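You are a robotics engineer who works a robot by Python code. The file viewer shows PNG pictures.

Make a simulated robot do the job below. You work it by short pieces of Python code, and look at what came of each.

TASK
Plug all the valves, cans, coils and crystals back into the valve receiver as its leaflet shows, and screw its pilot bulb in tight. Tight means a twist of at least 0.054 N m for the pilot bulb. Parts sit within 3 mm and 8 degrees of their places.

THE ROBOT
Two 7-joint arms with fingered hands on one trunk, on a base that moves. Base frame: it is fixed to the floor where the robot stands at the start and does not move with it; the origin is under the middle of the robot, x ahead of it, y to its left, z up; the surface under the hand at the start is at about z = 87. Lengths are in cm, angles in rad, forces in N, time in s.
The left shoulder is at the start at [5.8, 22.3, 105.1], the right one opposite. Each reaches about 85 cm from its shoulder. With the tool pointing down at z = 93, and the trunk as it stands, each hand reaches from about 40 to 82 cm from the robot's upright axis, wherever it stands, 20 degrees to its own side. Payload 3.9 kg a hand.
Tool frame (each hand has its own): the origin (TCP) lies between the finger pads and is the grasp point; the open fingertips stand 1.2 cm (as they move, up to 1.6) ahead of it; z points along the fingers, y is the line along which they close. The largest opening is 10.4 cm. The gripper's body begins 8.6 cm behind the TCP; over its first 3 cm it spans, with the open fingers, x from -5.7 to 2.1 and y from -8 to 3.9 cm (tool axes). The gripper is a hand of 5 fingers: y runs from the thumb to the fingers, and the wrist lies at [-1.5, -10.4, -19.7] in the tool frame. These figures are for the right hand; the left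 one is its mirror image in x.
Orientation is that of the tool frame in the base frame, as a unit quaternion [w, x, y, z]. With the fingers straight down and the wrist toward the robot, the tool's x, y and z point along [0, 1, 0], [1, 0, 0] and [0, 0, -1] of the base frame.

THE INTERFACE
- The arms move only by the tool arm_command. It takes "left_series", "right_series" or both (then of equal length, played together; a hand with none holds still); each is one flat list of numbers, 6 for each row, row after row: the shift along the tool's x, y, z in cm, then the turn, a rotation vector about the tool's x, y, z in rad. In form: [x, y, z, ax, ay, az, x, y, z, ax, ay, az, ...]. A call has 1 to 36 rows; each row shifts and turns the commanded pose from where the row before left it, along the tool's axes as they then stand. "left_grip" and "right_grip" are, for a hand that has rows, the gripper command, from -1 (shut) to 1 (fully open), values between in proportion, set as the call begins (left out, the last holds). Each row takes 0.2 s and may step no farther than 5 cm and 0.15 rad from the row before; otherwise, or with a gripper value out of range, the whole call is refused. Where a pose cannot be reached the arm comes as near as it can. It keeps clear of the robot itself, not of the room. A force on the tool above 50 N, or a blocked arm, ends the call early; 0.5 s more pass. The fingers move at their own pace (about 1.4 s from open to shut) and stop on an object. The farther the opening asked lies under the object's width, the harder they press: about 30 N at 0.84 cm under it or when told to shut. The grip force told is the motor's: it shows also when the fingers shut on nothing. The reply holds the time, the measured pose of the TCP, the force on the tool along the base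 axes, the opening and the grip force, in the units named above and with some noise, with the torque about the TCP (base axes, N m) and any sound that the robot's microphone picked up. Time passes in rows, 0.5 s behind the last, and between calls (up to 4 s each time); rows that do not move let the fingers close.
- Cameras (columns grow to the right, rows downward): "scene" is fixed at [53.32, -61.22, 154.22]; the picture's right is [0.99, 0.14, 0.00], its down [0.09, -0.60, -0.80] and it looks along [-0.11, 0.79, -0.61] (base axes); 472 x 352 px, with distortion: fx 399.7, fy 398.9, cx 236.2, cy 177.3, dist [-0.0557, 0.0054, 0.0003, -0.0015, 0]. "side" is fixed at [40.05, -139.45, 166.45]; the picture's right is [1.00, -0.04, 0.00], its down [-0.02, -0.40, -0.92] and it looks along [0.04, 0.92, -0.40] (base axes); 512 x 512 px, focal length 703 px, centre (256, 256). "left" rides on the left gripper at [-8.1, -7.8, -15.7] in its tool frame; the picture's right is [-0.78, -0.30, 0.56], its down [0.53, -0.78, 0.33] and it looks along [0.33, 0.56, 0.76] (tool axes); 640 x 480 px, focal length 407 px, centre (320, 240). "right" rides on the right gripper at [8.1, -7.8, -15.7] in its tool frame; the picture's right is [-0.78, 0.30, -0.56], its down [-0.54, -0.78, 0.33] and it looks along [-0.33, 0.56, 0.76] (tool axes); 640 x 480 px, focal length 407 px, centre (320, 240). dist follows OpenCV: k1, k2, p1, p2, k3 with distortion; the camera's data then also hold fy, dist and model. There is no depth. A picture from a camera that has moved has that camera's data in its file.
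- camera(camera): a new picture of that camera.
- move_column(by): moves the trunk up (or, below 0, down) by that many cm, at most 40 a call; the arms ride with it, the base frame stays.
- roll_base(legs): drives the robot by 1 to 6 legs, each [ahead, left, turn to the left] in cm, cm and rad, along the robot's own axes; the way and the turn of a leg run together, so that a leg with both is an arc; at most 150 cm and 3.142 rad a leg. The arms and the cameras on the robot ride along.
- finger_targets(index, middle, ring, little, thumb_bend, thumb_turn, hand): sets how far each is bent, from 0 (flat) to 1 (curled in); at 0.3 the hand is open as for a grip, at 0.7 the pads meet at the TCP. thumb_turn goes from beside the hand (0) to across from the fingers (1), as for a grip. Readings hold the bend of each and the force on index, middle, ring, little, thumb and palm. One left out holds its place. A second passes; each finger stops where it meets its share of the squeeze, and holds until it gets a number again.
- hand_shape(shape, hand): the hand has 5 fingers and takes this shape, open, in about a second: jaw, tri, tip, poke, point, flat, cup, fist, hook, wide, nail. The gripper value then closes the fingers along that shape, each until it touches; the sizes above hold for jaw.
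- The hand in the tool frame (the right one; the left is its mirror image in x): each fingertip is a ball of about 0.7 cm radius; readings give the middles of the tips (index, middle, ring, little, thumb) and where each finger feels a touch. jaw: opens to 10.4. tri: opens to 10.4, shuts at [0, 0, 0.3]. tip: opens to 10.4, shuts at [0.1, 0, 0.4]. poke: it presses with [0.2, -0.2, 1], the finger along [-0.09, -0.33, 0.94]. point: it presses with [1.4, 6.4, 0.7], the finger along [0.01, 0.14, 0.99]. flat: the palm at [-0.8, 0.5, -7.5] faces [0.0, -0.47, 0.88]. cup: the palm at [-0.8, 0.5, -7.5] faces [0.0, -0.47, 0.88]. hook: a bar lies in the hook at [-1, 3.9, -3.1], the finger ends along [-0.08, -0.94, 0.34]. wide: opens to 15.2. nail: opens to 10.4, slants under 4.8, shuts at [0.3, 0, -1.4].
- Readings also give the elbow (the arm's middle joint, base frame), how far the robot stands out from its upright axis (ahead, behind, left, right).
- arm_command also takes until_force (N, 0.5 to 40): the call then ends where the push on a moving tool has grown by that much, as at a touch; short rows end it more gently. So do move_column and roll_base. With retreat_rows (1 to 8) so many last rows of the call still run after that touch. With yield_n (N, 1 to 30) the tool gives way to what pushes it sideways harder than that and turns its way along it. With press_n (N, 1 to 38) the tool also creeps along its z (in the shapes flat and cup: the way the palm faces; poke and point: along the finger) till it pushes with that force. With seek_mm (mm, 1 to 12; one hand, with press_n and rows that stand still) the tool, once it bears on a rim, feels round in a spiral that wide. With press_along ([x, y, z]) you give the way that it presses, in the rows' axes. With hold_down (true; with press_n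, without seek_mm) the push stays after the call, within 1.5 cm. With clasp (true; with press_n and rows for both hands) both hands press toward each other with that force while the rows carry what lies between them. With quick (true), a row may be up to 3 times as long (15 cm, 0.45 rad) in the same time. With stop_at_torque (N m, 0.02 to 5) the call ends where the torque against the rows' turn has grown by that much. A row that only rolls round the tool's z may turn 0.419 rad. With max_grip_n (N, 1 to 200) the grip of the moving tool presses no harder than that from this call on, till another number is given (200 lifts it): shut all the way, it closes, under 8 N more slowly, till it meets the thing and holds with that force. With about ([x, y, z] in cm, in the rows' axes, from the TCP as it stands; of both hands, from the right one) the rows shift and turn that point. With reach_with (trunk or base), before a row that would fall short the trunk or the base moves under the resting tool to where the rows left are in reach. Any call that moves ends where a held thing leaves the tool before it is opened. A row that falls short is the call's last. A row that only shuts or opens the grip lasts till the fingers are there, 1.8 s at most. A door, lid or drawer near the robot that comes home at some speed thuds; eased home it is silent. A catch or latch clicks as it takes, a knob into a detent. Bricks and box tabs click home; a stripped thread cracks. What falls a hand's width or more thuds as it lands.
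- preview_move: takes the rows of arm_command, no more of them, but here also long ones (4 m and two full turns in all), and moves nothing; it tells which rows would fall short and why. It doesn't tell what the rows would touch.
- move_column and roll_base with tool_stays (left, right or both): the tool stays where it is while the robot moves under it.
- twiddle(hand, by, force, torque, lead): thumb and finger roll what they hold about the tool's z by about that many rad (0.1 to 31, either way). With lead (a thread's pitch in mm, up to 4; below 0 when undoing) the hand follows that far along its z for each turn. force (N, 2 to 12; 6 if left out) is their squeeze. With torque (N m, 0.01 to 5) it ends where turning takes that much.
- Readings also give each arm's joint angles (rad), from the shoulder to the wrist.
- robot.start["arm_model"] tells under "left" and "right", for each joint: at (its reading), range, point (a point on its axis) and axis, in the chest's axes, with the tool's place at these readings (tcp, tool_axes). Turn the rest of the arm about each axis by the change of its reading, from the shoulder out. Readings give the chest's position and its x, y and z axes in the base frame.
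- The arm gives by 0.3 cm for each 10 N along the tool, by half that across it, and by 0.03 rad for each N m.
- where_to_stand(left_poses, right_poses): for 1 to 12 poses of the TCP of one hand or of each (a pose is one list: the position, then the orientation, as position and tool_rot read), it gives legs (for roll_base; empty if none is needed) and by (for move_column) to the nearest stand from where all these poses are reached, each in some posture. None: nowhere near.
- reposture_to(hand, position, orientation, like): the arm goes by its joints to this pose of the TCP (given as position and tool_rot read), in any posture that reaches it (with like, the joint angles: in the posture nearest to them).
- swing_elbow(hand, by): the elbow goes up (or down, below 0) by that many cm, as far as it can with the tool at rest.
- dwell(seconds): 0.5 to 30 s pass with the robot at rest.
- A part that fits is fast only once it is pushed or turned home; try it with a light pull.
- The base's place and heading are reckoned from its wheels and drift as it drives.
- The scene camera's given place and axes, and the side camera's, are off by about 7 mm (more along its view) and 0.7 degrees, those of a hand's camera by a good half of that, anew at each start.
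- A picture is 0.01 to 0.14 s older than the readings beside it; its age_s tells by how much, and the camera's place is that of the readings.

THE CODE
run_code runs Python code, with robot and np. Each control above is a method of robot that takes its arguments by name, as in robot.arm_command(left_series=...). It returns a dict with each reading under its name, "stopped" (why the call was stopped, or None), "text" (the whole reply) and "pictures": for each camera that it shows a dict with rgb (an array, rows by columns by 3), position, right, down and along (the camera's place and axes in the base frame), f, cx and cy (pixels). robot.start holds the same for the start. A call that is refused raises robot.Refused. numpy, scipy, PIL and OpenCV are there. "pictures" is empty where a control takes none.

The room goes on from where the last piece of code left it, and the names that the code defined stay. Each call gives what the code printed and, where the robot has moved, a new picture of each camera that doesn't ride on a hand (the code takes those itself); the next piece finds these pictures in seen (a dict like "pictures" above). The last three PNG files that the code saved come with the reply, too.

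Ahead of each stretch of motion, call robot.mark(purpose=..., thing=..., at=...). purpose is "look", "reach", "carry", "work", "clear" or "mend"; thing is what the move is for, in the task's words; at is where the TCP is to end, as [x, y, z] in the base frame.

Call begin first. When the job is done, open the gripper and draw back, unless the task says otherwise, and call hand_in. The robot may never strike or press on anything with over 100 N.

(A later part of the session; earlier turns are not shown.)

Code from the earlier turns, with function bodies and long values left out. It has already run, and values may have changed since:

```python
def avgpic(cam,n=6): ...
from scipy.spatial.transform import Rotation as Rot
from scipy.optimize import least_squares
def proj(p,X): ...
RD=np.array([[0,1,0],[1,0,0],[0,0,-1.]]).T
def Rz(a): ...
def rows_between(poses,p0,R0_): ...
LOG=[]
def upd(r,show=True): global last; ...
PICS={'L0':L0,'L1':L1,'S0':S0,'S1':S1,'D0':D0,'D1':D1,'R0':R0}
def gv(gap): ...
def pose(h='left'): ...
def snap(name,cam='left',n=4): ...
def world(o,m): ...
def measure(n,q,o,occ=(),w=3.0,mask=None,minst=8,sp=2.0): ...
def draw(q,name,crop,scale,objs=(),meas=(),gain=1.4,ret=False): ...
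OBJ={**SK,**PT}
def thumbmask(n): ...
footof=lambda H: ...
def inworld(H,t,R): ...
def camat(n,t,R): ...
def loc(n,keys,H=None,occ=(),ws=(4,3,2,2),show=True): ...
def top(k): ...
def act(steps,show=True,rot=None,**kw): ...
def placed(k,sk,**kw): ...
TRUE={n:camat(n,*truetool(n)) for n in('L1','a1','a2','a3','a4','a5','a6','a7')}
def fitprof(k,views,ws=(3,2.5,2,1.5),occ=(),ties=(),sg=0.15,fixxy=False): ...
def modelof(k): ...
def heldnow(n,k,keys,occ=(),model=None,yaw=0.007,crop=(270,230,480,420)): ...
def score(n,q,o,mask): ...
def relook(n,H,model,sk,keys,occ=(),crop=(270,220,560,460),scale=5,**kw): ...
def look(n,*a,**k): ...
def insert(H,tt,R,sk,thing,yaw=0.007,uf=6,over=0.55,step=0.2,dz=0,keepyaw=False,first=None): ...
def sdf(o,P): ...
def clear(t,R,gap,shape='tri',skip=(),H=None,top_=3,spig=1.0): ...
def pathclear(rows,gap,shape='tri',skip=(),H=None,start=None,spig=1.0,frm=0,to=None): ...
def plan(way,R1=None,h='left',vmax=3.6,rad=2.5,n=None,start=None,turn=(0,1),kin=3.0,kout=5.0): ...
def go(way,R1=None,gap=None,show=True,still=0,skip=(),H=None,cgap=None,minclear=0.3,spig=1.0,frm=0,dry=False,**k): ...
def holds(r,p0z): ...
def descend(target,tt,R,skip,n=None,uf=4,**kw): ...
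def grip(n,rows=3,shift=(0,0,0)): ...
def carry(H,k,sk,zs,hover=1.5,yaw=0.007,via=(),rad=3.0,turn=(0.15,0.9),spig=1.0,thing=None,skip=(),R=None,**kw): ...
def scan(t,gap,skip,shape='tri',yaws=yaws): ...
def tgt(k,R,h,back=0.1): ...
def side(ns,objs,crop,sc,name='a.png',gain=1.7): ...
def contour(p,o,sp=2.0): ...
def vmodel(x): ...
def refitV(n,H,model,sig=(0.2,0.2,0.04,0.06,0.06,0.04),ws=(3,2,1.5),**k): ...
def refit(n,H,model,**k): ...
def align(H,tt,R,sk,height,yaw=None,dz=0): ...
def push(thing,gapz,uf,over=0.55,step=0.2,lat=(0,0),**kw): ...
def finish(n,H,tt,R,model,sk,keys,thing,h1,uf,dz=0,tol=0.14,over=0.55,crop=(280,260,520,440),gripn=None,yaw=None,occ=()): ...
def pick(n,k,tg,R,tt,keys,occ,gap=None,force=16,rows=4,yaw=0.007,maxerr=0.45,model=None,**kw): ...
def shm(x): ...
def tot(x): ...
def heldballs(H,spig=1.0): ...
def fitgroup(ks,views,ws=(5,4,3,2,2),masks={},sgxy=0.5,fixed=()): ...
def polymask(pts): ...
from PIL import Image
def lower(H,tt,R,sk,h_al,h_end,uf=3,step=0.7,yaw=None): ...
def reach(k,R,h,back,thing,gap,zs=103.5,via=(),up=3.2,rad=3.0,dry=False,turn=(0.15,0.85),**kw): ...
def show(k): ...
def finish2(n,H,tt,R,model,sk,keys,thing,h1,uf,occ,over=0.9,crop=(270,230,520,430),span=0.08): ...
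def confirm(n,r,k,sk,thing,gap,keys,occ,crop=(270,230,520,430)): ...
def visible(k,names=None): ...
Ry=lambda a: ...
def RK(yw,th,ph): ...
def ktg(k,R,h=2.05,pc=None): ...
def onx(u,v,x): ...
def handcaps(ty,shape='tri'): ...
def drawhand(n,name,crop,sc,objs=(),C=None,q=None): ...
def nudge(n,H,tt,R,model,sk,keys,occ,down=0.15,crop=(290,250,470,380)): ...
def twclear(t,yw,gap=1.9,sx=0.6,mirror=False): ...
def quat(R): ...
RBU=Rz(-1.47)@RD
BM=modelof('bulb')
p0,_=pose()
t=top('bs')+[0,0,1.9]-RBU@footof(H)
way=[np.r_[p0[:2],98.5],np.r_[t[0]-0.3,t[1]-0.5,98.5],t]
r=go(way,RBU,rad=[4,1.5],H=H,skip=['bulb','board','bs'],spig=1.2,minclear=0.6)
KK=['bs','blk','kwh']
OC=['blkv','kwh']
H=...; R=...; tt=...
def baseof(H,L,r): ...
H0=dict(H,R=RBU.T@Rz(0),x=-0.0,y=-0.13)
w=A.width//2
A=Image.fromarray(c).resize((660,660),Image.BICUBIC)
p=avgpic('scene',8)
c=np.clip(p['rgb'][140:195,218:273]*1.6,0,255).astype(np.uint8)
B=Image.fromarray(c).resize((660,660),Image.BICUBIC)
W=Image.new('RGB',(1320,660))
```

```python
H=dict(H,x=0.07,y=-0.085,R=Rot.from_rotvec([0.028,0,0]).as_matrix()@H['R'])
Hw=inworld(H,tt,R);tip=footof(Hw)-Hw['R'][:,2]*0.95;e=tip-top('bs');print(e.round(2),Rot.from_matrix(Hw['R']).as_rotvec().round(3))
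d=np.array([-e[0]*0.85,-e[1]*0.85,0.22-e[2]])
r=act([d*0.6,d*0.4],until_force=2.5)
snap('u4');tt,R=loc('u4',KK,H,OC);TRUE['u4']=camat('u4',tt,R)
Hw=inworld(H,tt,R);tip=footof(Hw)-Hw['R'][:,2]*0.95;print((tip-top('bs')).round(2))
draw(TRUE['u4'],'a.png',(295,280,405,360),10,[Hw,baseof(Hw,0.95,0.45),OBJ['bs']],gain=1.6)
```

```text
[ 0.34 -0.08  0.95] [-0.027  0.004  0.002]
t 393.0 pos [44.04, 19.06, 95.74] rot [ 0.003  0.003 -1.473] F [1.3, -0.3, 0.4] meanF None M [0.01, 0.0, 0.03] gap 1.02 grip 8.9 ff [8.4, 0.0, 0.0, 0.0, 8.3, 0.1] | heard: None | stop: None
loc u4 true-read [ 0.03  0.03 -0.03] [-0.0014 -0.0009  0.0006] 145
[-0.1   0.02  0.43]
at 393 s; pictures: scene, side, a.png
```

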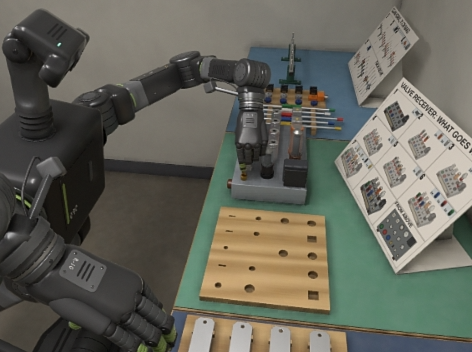

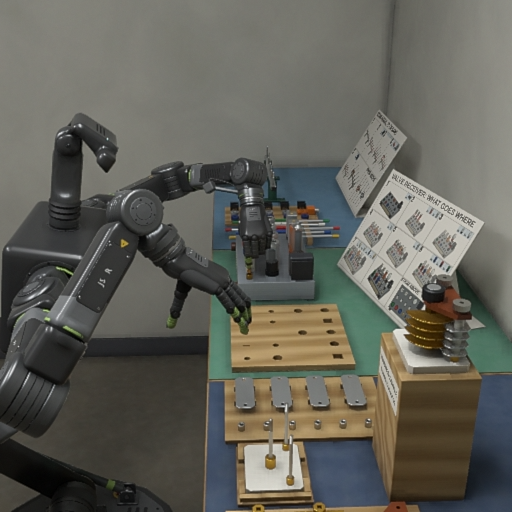

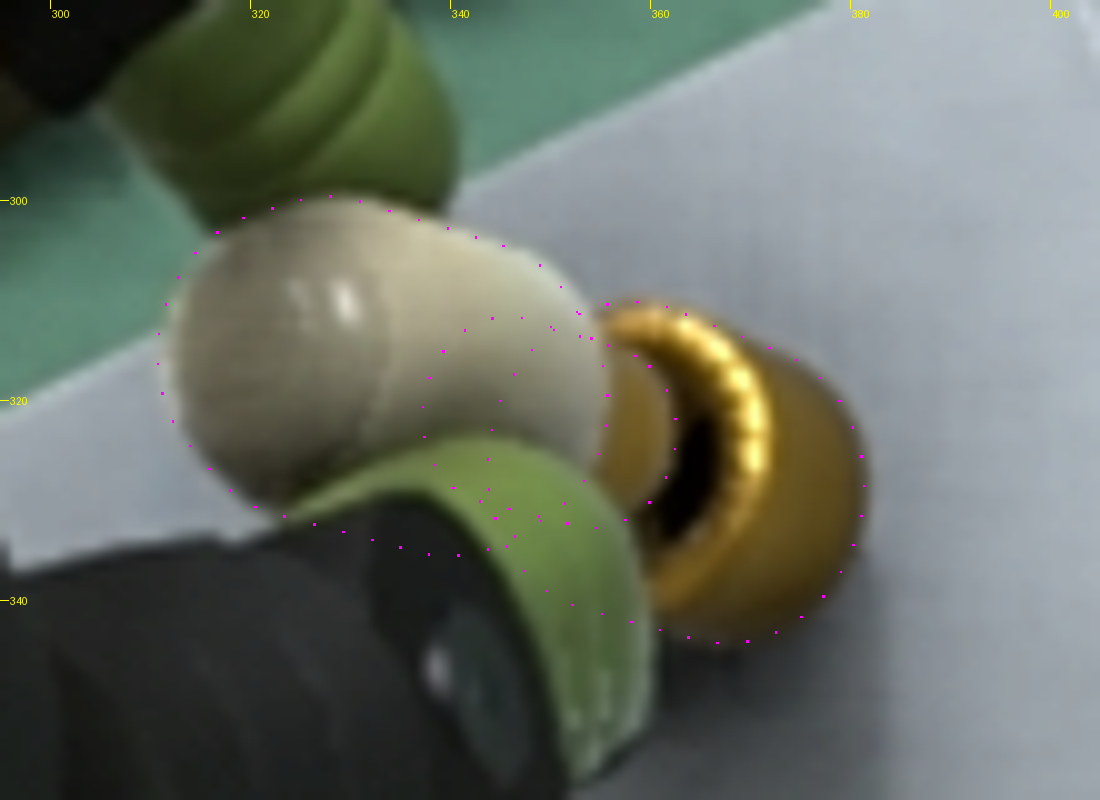

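```python
r=act([(0.08,-0.01,-0.12)]+[(0,0,-0.15)]*9,until_force=3)
H,tt,R=look('u5',H,BM,'bs',KK,OC,span=0.03,ws=(1.5,1.2),crop=(295,280,405,360),scale=10,sig=(0.1,0.1,0.05,0.04,0.04,0.01));TRUE['u5']=camat('u5',tt,R)
print(tt.round(2),r['left_fingertips'],r['left_touch'])
```

```text
t 395.0 pos [44.26, 18.96, 94.71] rot [ 0.005  0.005 -1.473] F [1.0, 1.0, 1.3] meanF None M [0.03, -0.02, 0.0] gap 1.06 grip 9.1 ff [6.9, 0.0, 0.0, 0.0, 8.9, 0.1] | heard: None | stop: stopped in row 8 (left hand): the force on the tool changed by as much as was asked; the commanded pose now lies on the row's line, as far along as the tool got
held [ 0.17 -0.13  1.61] moved [ 0.1  -0.05  0.  ] [-0.001  0.033 -0.   ] score 6.88
loc u5 true-read [-0.1  -0.04 -0.02] [-0.0017 -0.0008  0.0005] 149
foot - socket [ 0.09 -0.07  0.35] tilt [-0.025 -0.029  0.001]
[44.16 18.92 94.69] [[-0.1, 1.02, 0.29], [0.77, -0.2, -5.84], [2.54, -0.38, -6.53], [3.76, -0.55, -6.96], [-0.04, -1.47, 0.3]] [[-0.03, 0.62, 0.39], None, None, None, [0.14, -0.86, 0.35]]
at 395 s; pictures: scene, side, a.png
```

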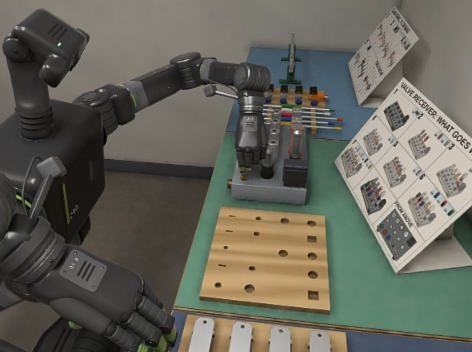

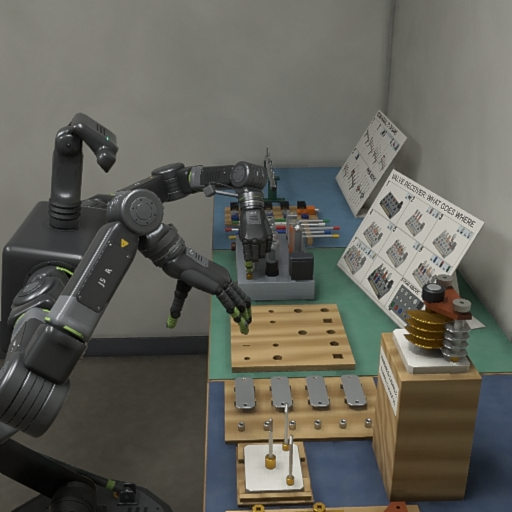

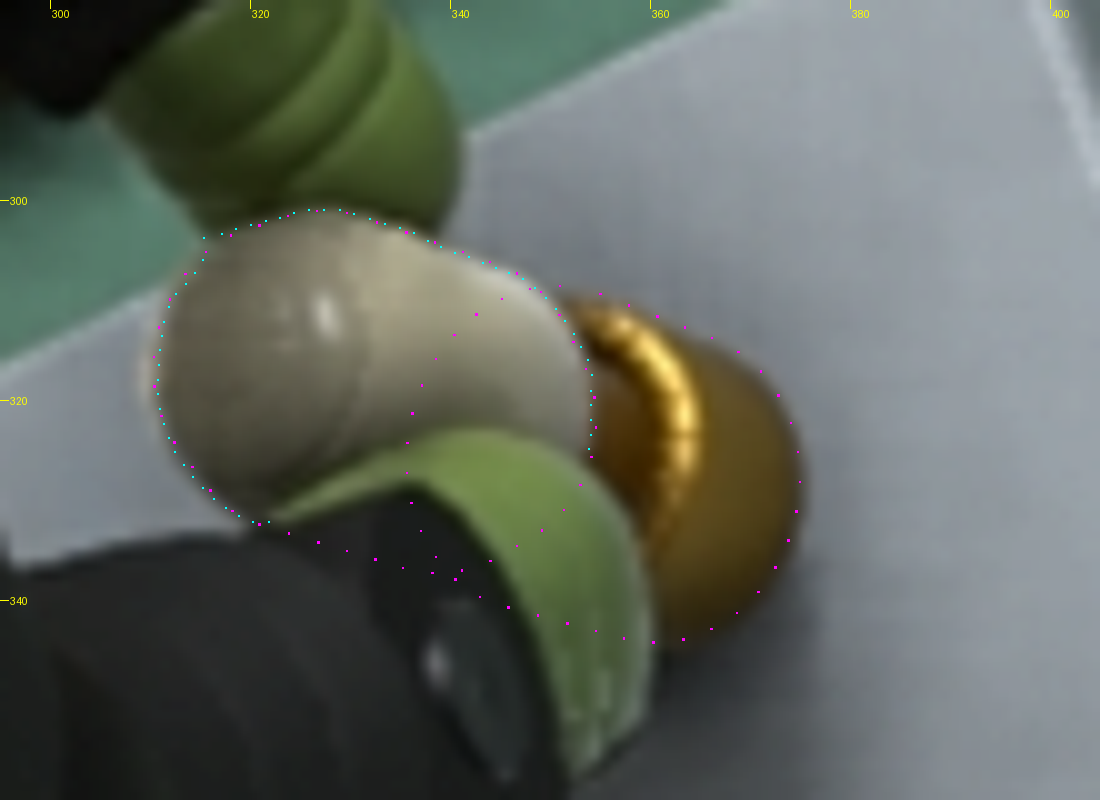

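```python
robot.mark(purpose='work',thing='pilot bulb',at=[44.2,19.0,94.35])
r=upd(robot.twiddle(hand='left',by=7.0,force=7,torque=0.07,lead=1.6));print(r['text'][:1500])
def bulbnow(n):
    snap(n);tt,R=loc(n,KK,H,OC);TRUE[n]=camat(n,tt,R);q=TRUE[n];m=thumbmask(n);best=None
    for z0 in (-0.1,0.1,0.3,0.5):
        o=dict(BM,x=OBJ['bs']['x'],y=OBJ['bs']['y'],z=top('bs')[2]+z0,R=np.eye(3));x=np.array([o['z'],0,0]);piv=top('bs')
        def mk(x):
            Rr=Rot.from_rotvec([x[1],x[2],0]).as_matrix();f=piv+Rr@[0,0,x[0]-piv[2]];return dict(BM,x=f[0],y=f[1],z=f[2],R=Rr)
        for w in (2,1.5,1.2):
            M,N,uv,wt=measure(n,q,mk(x),w=w,mask=m,minst=5,sp=1.5)
            def f(x):
                r=((proj(q,world(mk(x),M))-uv)*N).sum(1)*wt/0.7;return np.r_[np.sign(r)*np.sqrt(np.log1p(r*r)),x[1:]/0.01]
            x=least_squares(f,x,x_scale=[.1,.02,.02]).x
        s=score(n,q,mk(x),m)
        if best is None or s>best[0]: best=(s,x,mk(x),uv)
    print('bulb foot above rim',round(best[1][0]-top('bs')[2],2),'tilt',best[1][1:].round(3),'score',round(float(best[0]),1),'tool',tt.round(2))
    draw(q,'a.png',(285,265,405,375),9,[best[2],OBJ['bs']],[best[3]],gain=1.6);return best[2]
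B=bulbnow('u6')
```

```text
t 421.3 pos [44.04, 18.86, 94.72] rot [ 0.003  0.003 -1.473] F [0.3, 0.2, 1.5] meanF None M [0.0, 0.0, 0.01] gap 2.11 grip 0.1 ff [0.1, 0.0, 0.1, 0.0, 0.1, 0.0] | heard: None | stop: None
   extra {'fingers rolled': 6.999, 'strokes': 13}
clock: 421.3
left_position: [44.04, 18.86, 94.72]
left_tool_rot: [-0.002, 0.999, 0.049, 0.0]
left_wrist_force: [0.3, 0.2, 1.5]
left_moment: [0.0, 0.0, 0.01]
left_finger_gap: 2.11
left_grasp_force: 0.1
left_shape: tip
left_bend: [0.64, 0.96, 0.97, 0.98, 0.62, 1.0]
left_finger forces: [0.1, 0.0, 0.1, 0.0, 0.1, 0.0]
left_fingertips: [[-0.09, 1.4, 0.33], [0.79, -0.18, -5.13], [2.41, -0.63, -5.89], [3.69, -0.64, -6.54], [-0.08, -1.84, 0.36]]
left_joint angles: [1.791, 1.054, -1.353, 1.876, 2.058, -1.295, -0.641]
left_elbow: [23.64, 49.68, 107.02]
right_position: [35.68, -36.9, 110.08]
right_tool_rot: [-0.001, 0.708, 0.706, 0.0]
right_wrist_force: [0.3, 0.4, 0.3]
right_moment: [0.03, -0.01, -0.01]
right_finger_gap: 10.38
right_grasp_force: 0.0
right_shape: jaw
right_bend: [0.3, 0.3, 0.3, 0.3, 0.3, 0.97]
right_finger forces: [0.0, 0.0, 0.1, 0.0, 0.0, 0.0]
right_fingertips: [[0.59, 5.88, 0.29], [-1.13, 5.92, 0.33], [-2.79, 5.98, 0.06], [-4.33, 5.64, -1.89], [0.0, -5.9, 0.19]]
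right_joint angles: [2.183, 1.44, -1.093, 2.086, 1.691, -1.833, 0.658]
right_elbow: [10.95, -54.55, 108.91]
trunk travel left (down, up): [-17.9, 21.3]
robot x, y, heading: [0.04, -0.21, -0.001]
stands out: [50.5, 42.3, 56.9, 61.5]
chest position: [1.85, -0.04, 106.17]
chest axes: [[0.9868, 0.0, -0.1617], [0.0001, 1.0, 0.0005], [0.1617, -0.0005, 0.9868]]
fingers rolled: 6.999
strokes: 13
loc u6 true-read [-0.    0.01 -0.04] [-0.0016 -0.0009  0.0007] 146
bulb foot above rim 0.21 tilt [ 0.004 -0.008] score 5.2 tool [44.04 18.87 94.68]
at 421 s; pictures: scene, side, a.png
```

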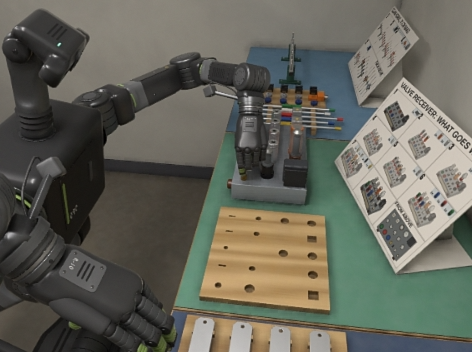

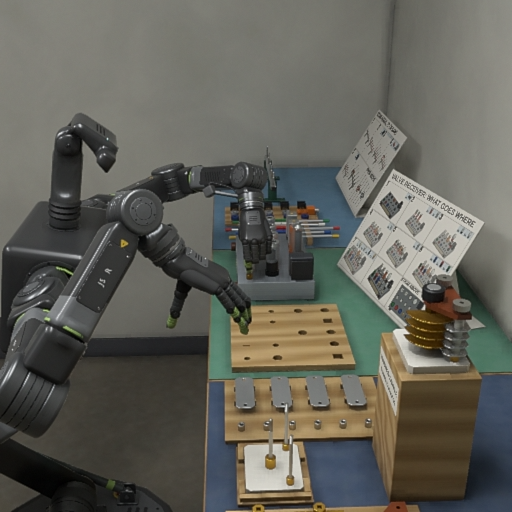

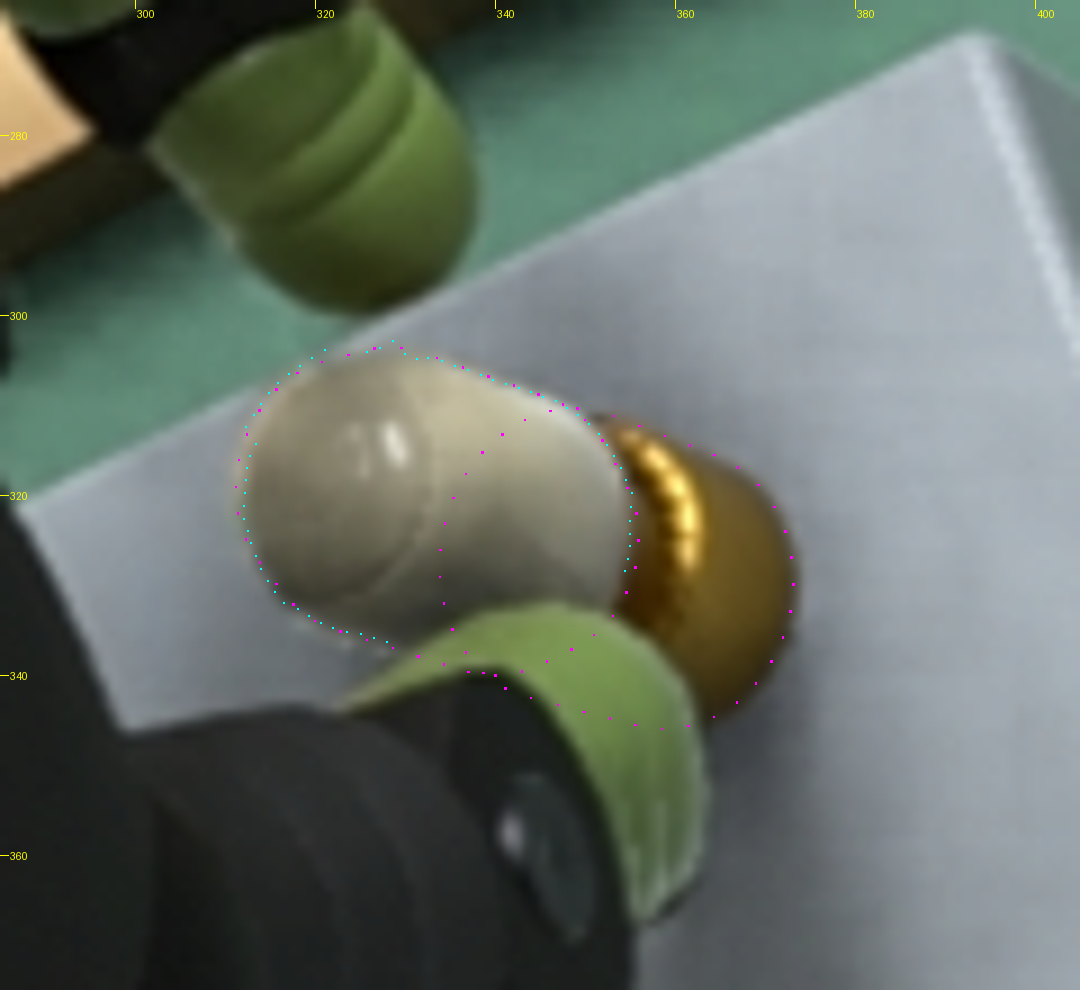

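```python
r=act([(0.16,0.04,-0.15)])
snap('u7');tt,R=loc('u7',KK,H,OC);print(tt.round(2))
r=upd(robot.twiddle(hand='left',by=14.0,force=8,torque=0.075,lead=1.6))
print({k:v for k,v in r.items() if not k.startswith(('left_','right_','text','pictures','chest'))})
B=bulbnow('u8')
```

```text
t 422.1 pos [44.35, 18.92, 94.6] rot [ 0.002  0.005 -1.473] F [-0.1, 0.2, -0.3] meanF None M [0.0, 0.02, 0.04] gap 1.68 grip 0.1 ff [0.0, 0.1, 0.1, 0.0, 0.0, 0.0] | heard: None | stop: None
loc u7 true-read [-0.16  0.03 -0.09] [-0.0017 -0.0006  0.0008] 154
[44.19 18.95 94.51]
t 479.4 pos [43.94, 19.22, 94.67] rot [-0.006  0.006 -2.435] F [0.1, -0.1, 0.3] meanF [-1.34, 2.2, 0.24] M [-0.02, 0.0, 0.0] gap 1.66 grip 0.0 ff [0.1, 0.0, 0.0, 0.0, 0.2, 0.0] | heard: None | stop: None
   extra {'fingers rolled': 13.998, 'strokes': 23}
{'stopped': None, 'clock': 479.4, 'trunk travel left (down, up)': [-17.9, 21.3], 'robot x, y, heading': [0.04, -0.21, -0.001], 'stands out': [59.1, 42.2, 49.9, 61.6], 'fingers rolled': 13.998, 'strokes': 23}
Traceback (most recent call last):
  File "code163", line 6, in <module>
    B=bulbnow('u8')
  File "code162", line 5, in bulbnow
    snap(n);tt,R=loc(n,KK,H,OC);TRUE[n]=camat(n,tt,R);q=TRUE[n];m=thumbmask(n);best=None
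                 ~~~^^^^^^^^^^^
  File "code27", line 20, in loc
    X,N,uv,wt=[np.concatenate(z) for z in zip(*D)]
    ^^^^^^^^^
ValueError: not enough values to unpack (expected 4, got 0)
at 479 s; pictures: scene, side
```

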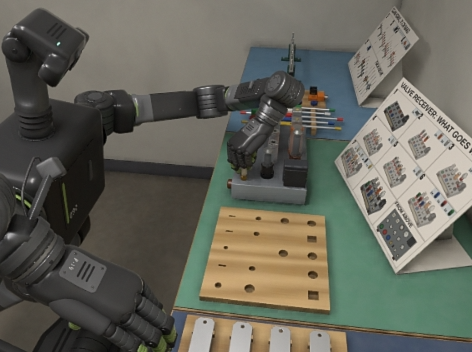

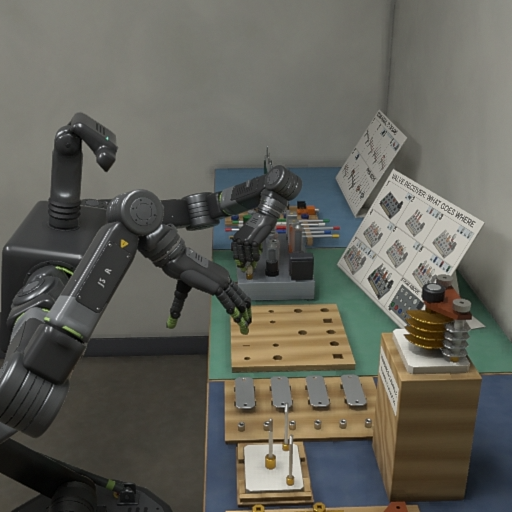

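```python
print(r['text'])
p=PICS['u8'];t8,R8=pose()
draw(camat('u8',t8,R8),'a.png',(200,200,520,440),4,[OBJ['bs'],OBJ['kwh'],OBJ['blk'],dict(BM,x=44.23,y=19.14,z=92.72)],gain=1.6)
print(clear(t8,R8,1.7,'tip',['bulb','bs'],top_=5))
```

```text
clock: 479.4
left_position: [43.94, 19.22, 94.67]
left_tool_rot: [0.0, 0.908, -0.419, -0.003]
left_wrist_force: [0.1, -0.1, 0.3]
left_mean force: [-1.34, 2.2, 0.24]
left_moment: [-0.02, 0.0, 0.0]
left_finger_gap: 1.66
left_grasp_force: 0.0
left_shape: tip
left_bend: [0.68, 1.0, 1.0, 1.0, 0.62, 1.0]
left_finger forces: [0.1, 0.0, 0.0, 0.0, 0.2, 0.0]
left_fingertips: [[-0.09, 0.96, 0.21], [0.82, -0.21, -5.94], [2.49, -0.57, -6.59], [3.69, -0.62, -6.93], [0.0, -1.67, 0.36]]
left_joint angles: [1.513, 0.693, -0.949, 1.543, 2.091, -2.011, -1.358]
left_elbow: [31.51, 41.72, 101.21]
right_position: [35.7, -36.94, 110.06]
right_tool_rot: [-0.002, 0.708, 0.706, 0.001]
right_wrist_force: [1.3, -0.4, 0.0]
right_mean force: [-0.11, 0.15, 0.11]
right_moment: [-0.01, 0.02, 0.01]
right_finger_gap: 10.38
right_grasp_force: 0.0
right_shape: jaw
right_bend: [0.3, 0.3, 0.3, 0.3, 0.3, 0.97]
right_finger forces: [0.0, 0.0, 0.1, 0.0, 0.0, 0.0]
right_fingertips: [[0.59, 5.88, 0.29], [-1.13, 5.92, 0.33], [-2.79, 5.98, 0.06], [-4.33, 5.64, -1.89], [0.0, -5.9, 0.19]]
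right_joint angles: [2.18, 1.442, -1.096, 2.089, 1.691, -1.827, 0.658]
right_elbow: [10.79, -54.67, 108.98]
trunk travel left (down, up): [-17.9, 21.3]
robot x, y, heading: [0.04, -0.21, -0.001]
stands out: [59.1, 42.2, 49.9, 61.6]
chest position: [1.75, -0.04, 106.28]
chest axes: [[0.987, 0.0001, -0.1605], [0.0, 1.0, 0.0008], [0.1605, -0.0008, 0.987]]
fingers rolled: 13.998
strokes: 23
[(0.99, 'blkv'), (1.5, 'kwh'), (2.03, 'chassis'), (2.59, 'ksw'), (2.84, 'blk')]
at 479 s; pictures: a.png
```

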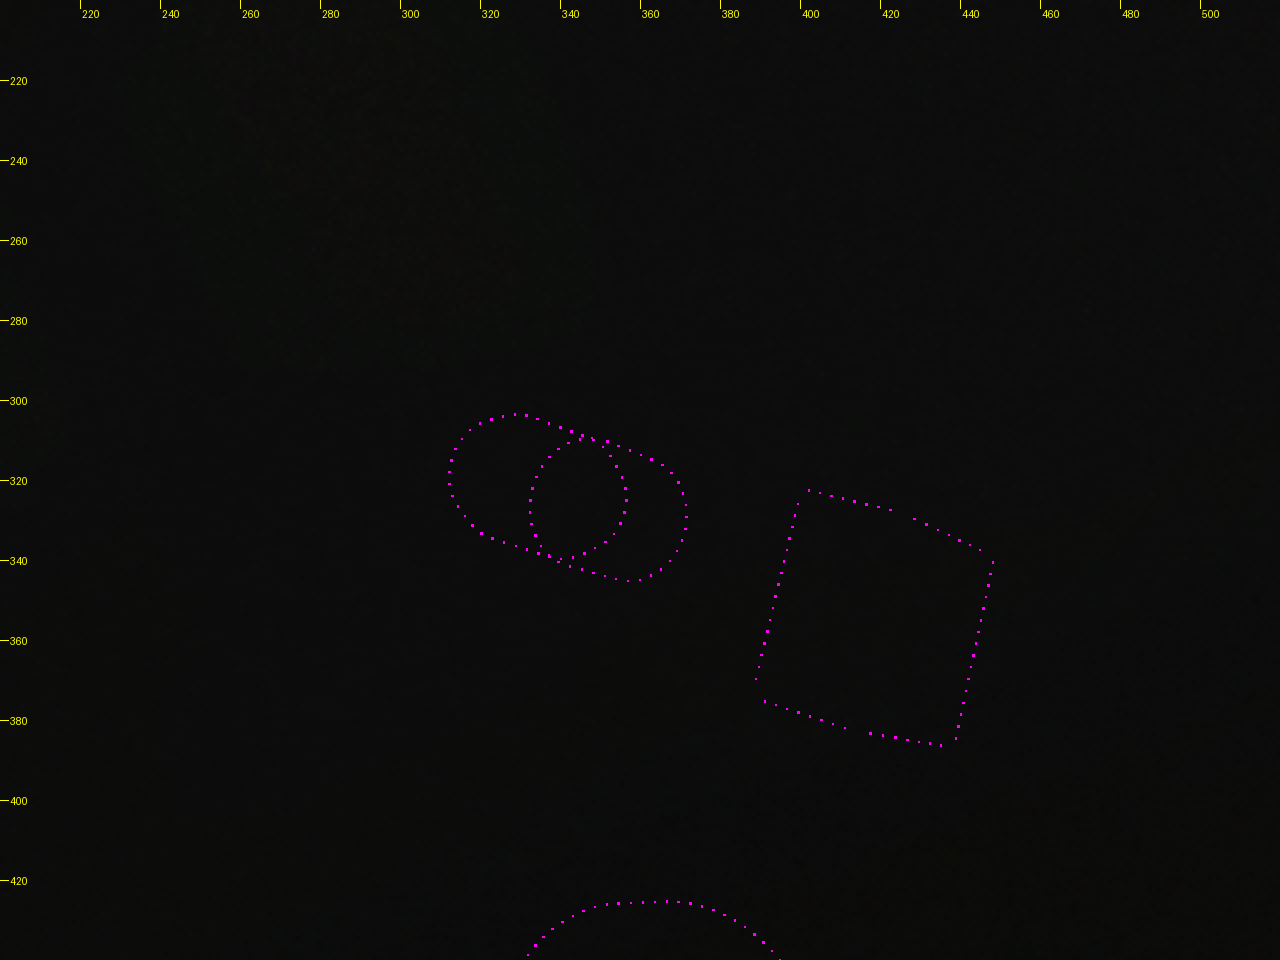

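```python
RT=Rz(-1.42)@RD;t=np.r_[top('bs')[:2],94.45]-RT@np.array([-0.03,-0.15,0])
robot.mark(purpose='work',thing='pilot bulb',at=list(t))
p0,R0c=pose();n=8;u=np.cumsum(np.minimum(1,np.minimum(np.arange(1,n+1)/2,np.arange(n,0,-1)/2.)));u=u/u[-1]
poses=[(p0+(t-p0)*min(1,0.3+x),Rz((2.435-1.42)*x)@Rz(-2.435)@RD) for x in u]
rows=[0.]*6+rows_between(poses,p0,R0c)
print(pathclear(rows,2.2,'tip',['bulb','bs']));pv=robot.preview_move(left_series=rows)['text'];print(pv[:100]);assert pv.startswith('every row')
r=upd(robot.arm_command(left_series=rows,left_grip=gv(2.2)));print(r['left_elbow'],r['left_joint angles'])
B=bulbnow('u9')
```

```text
[(0.62, 'kwh', 7), (0.76, 'blkv', 8), (1.81, 'chassis', 6), (1.93, 'ksw', 7)]
every row is in reach
left fingertips at the last pose, as now bent (base frame): [[44.2, 18.0, 94.1
t 482.1 pos [44.1, 18.93, 94.34] rot [ 0.003 -0.003 -1.421] F [0.4, -0.2, -0.2] meanF None M [0.01, -0.01, 0.02] gap 2.46 grip 0.0 ff [0.0, 0.0, 0.0, 0.1, 0.1, 0.0] | heard: None | stop: None
[23.86, 49.5, 103.34] [1.557, 1.03, -1.058, 1.901, 1.934, -1.384, -0.538]
loc u9 true-read [-0.01  0.13 -0.05] [-0.0014 -0.0005  0.0007] 135
bulb foot above rim -0.18 tilt [0.014 0.004] score 5.5 tool [44.09 19.06 94.29]
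at 482 s; pictures: scene, side, a.png
```

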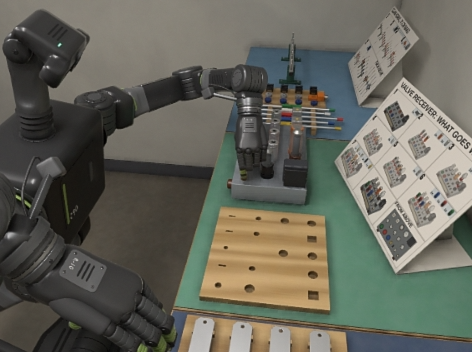

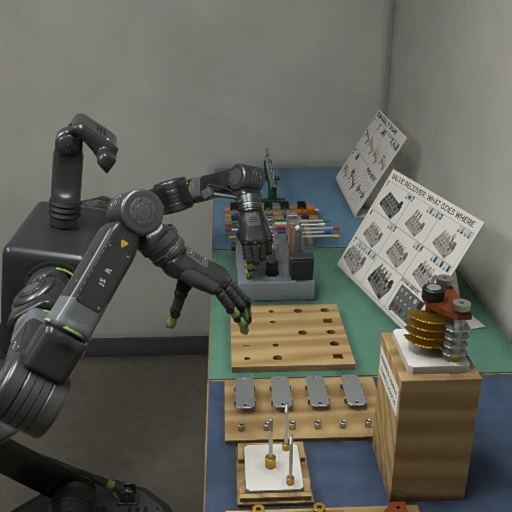

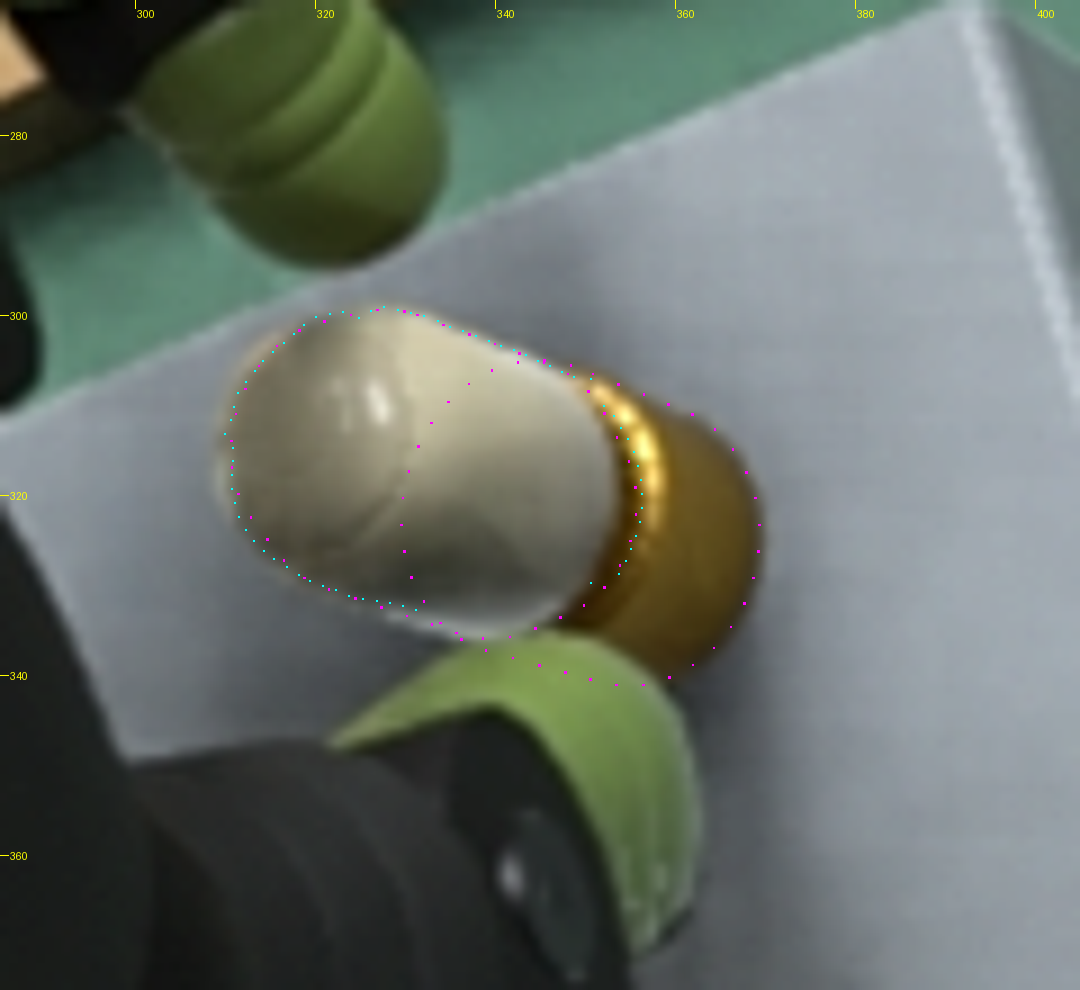

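```python
def meanM(n=24):
    M=[];F=[]
    for i in range(n):
        r=robot.camera(camera='scene');M.append(r['left_moment']);F.append(r['left_wrist_force'])
    M=np.array(M);F=np.array(F);print('M',M.mean(0).round(3),'+-',(M.std(0)/np.sqrt(n)).round(3),'F',F.mean(0).round(2),'clock',r.get('clock'));return M.mean(0),F.mean(0)
r0=robot.camera(camera='scene');print([k for k in r0 if k!='pictures'][:12])
if 'left_moment' in r0: M0,F0=meanM()
```

```text
['stopped', 'text', 'taken']
at 482 s; pictures: none, as the robot has not moved
```

```python
Mz=np.array([l['left_moment'] for l in LOG if 'left_moment' in l and l.get('left_grasp_force',9)<0.5]);print('free-hand moment',Mz.mean(0).round(3),Mz.std(0).round(3),len(Mz))
r=grip(15,4,(0.14,-0.02,0.0))
snap('v1');tt,R=loc('v1',KK,H,OC);ax=(np.r_[top('bs')[:2],tt[2]]-tt)@R;print('bulb axis in tool',ax.round(2))
r=upd(robot.arm_command(left_series=[0,0,0,0,0,0.04]*18,about=[float(ax[0]),float(ax[1]),0],stop_at_torque=0.07))
print(r['left_fingertips'],r['left_touch']);print(r['text'][:600])
```

```text
free-hand moment [-0.003  0.001  0.002] [0.019 0.018 0.021] 68
t 483.3 pos [44.31, 18.85, 94.4] rot [ 0.003 -0.003 -1.421] F [-0.5, 0.0, 0.0] meanF [0.03, -0.1, 0.08] M [0.02, 0.01, 0.02] gap 1.15 grip 7.2 ff [5.7, 0.0, 0.0, 0.0, 5.4, 0.0] | heard: None | stop: None
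tips [[-0.09, 1.0, 0.36], [0.88, -0.46, -4.98], [2.4, -0.66, -5.91], [3.57, -0.79, -6.51], [0.02, -1.46, 0.2]] [[0.03, 0.62, 0.43], None, None, None, [0.06, -0.87, 0.28]]
loc v1 true-read [-0.13  0.1  -0.1 ] [-0.0019 -0.0004  0.0005] 144
bulb axis in tool [ 0.08 -0.18 -0.  ]
t 488.9 pos [43.62, 19.87, 94.41] rot [ 0.002  0.002 -2.138] F [-11.3, 13.5, 0.5] meanF None M [0.02, 0.03, 0.04] gap 0.15 grip 14.5 ff [22.8, 0.0, 0.0, 0.1, 19.2, 0.0] | heard: None | stop: None
[[-0.36, -0.45, -0.01], [0.85, -0.17, -5.95], [2.5, -0.56, -6.54], [3.74, -0.59, -7.01], [0.27, -0.82, 0.21]] [[0.07, -0.2, 0.29], None, None, None, [0.3, -0.45, 0.33]]
clock: 488.9
left_position: [43.62, 19.87, 94.41]
left_tool_rot: [-0.001, 0.96, -0.28, 0.0]
left_wrist_force: [-11.3, 13.5, 0.5]
left_moment: [0.02, 0.03, 0.04]
left_finger_gap: 0.15
left_grasp_force: 14.5
left_shape: tip
left_bend: [0.74, 1.0, 1.0, 1.0, 0.69, 1.0]
left_finger forces: [22.8, 0.0, 0.0, 0.1, 19.2, 0.0]
left_fingertips: [[-0.36, -0.45, -0.01], [0.85, -0.17, -5.95], [2.5, -0.56, -6.54], [3.74, -0.59, -7.01], [0.27, -0.82, 0.21]]
left_touch: [[0.07, -0.2, 0.29], -, -, -, [0.3, -0.45, 0.33]]
left_joint angles: [1.553, 0.82, -1.028, 1.628, 2.112, -1.798, -1.173]
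left_elbow: [29.01, 4
at 489 s; pictures: scene, side
```

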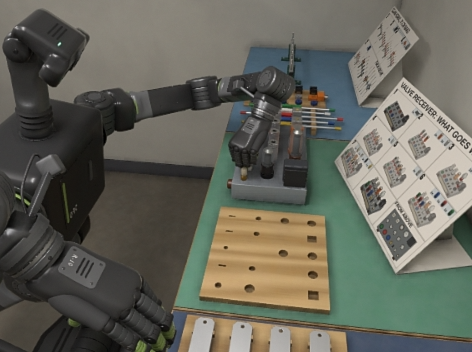

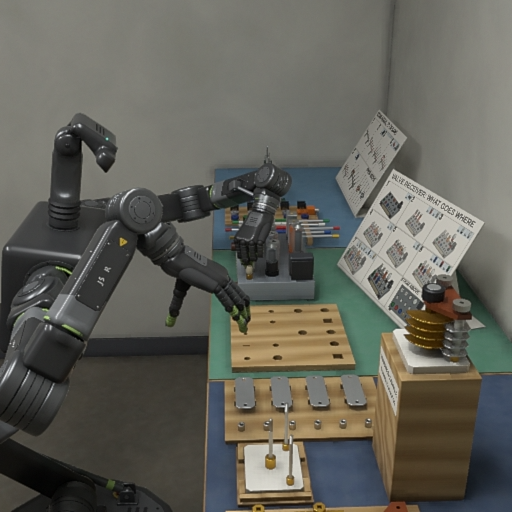

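```python
robot.mark(purpose='mend',thing='pilot bulb',at=[44.2,19.0,94.4])
r=upd(robot.arm_command(left_series=[0.]*6,left_grip=gv(2.3)))
print(r['left_fingertips'],r['left_elbow'],r['left_joint angles'],r['chest position'],r['robot x, y, heading'])
snap('v2');t8,R8=pose()
draw(camat('v2',t8,R8),'a.png',(200,200,520,440),4,[OBJ['bs'],OBJ['kwh'],OBJ['blk'],dict(BM,x=44.23,y=19.14,z=92.72)],gain=1.6)
p=avgpic('scene',8);c=np.clip(p['rgb'][100:215,210:325]*1.6,0,255).astype(np.uint8);Image.fromarray(c).resize((920,920),Image.BICUBIC).save('b.png')
```

```text
t 491.5 pos [43.85, 19.97, 94.24] rot [ 0.002  0.016 -2.14 ] F [0.6, 0.1, -0.1] meanF [-0.03, 1.36, 0.03] M [0.01, 0.0, -0.01] gap 2.31 grip 0.1 ff [0.1, 0.1, 0.1, 0.0, 0.2, 0.0] | heard: None | stop: None
[[-0.02, 1.9, 0.42], [0.87, -0.42, -4.67], [2.47, -0.76, -5.44], [3.66, -0.77, -6.11], [0.03, -1.9, 0.25]] [28.84, 45.36, 102.27] [1.552, 0.827, -1.026, 1.63, 2.114, -1.805, -1.176] [1.95, -0.06, 106.12] [0.04, -0.21, -0.001]
at 492 s; pictures: scene, side, a.png, b.png
```

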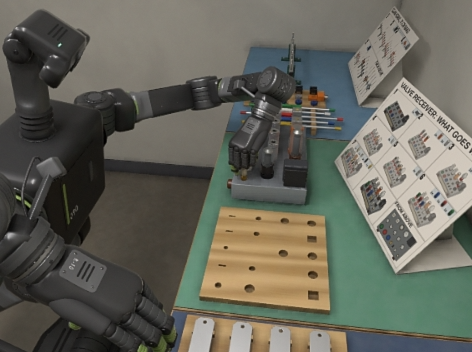

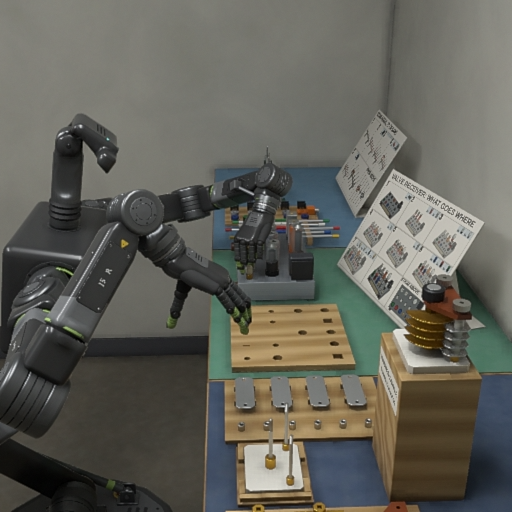

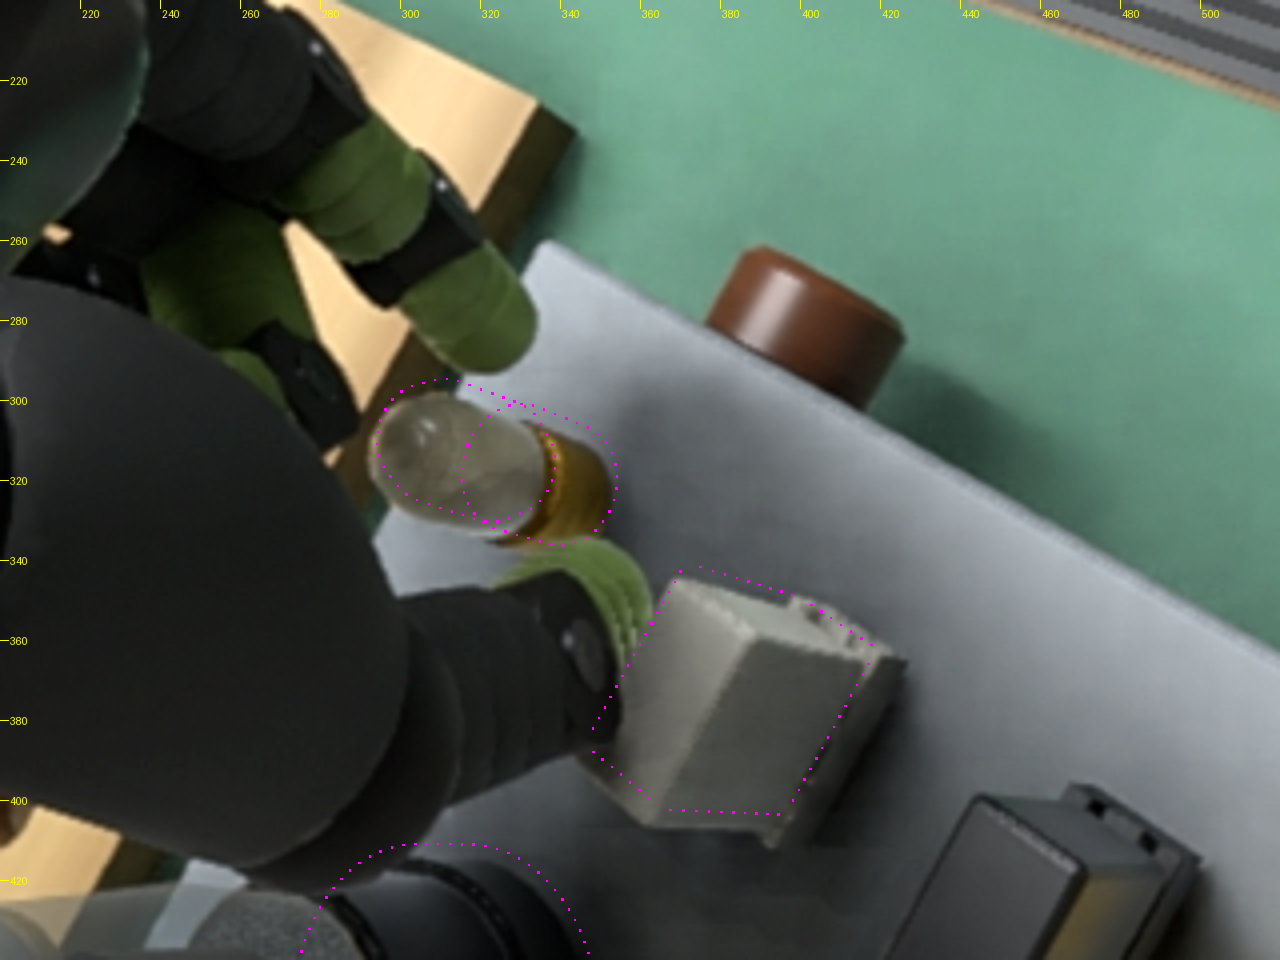

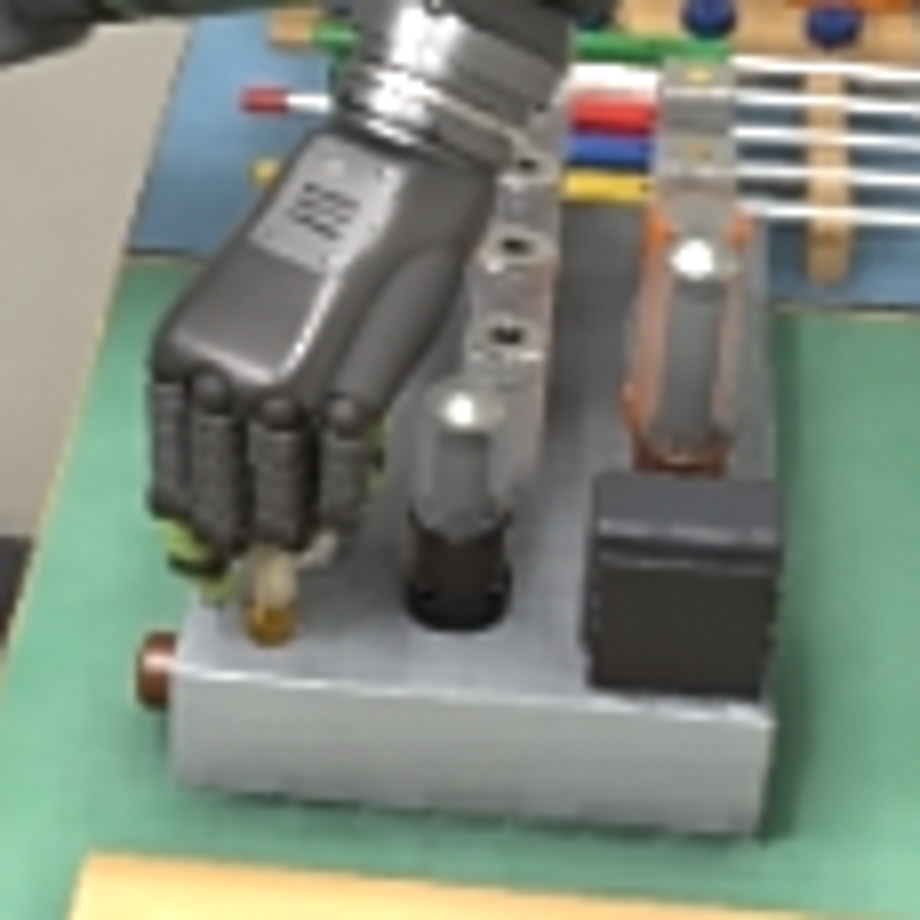

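```python
placed('bulb','bs');OBJ['bulb']['z']+=0.03
tt,R=loc('v2',['bs','kblk','ksb','blk'],None,['bulb','blkv','kwh','kblk'],ws=(6,4,3,2,1.5));TRUE['v2']=camat('v2',tt,R);print(tt.round(2))
print(clear(tt,R,2.31,'tip',[],top_=5))
drawhand('v2','a.png',(260,260,520,480),5,[OBJ[k] for k in ['bs','bulb','kwh','ksw','kblk','ksb','blk']])
print(LOG[-2]['text'][600:])
```

```text
loc v2 true-read [-0.19  0.   -0.04] [-0.0023 -0.0006  0.0003] 217
[43.66 19.97 94.2 ]
[(0.02, 'kwh'), (0.36, 'bulb'), (0.75, 'bs'), (1.29, 'ksw'), (1.55, 'chassis')]
5.12, 102.13]
right_position: [35.62, -36.71, 110.3]
right_tool_rot: [0.0, 0.707, 0.707, 0.0]
right_wrist_force: [-0.6, 0.1, 0.3]
right_moment: [-0.03, 0.01, -0.01]
right_finger_gap: 10.38
right_grasp_force: 0.1
right_shape: jaw
right_bend: [0.3, 0.3, 0.3, 0.3, 0.3, 0.97]
right_finger forces: [0.0, 0.0, 0.0, 0.0, 0.0, 0.0]
right_fingertips: [[0.59, 5.88, 0.29], [-1.13, 5.92, 0.33], [-2.79, 5.98, 0.06], [-4.33, 5.64, -1.89], [0.0, -5.9, 0.19]]
right_joint angles: [2.185, 1.438, -1.093, 2.084, 1.693, -1.834, 0.658]
right_elbow: [10.56, -54.42, 109.16]
left joints allow a turn about the tool's z of: [1.92, -4.363]
trunk travel left (down, up): [-17.9, 21.3]
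robot x, y, heading: [0.04, -0.21, -0.001]
stands out: [56.7, 42.4, 53.1, 61.3]
chest position: [1.58, 0.14, 105.9]
chest axes: [[0.9869, -0.0001, -0.1613], [-0.0002, 1.0, -0.0016], [0.1613, 0.0016, 0.9869]]
at 492 s; pictures: a.png
```

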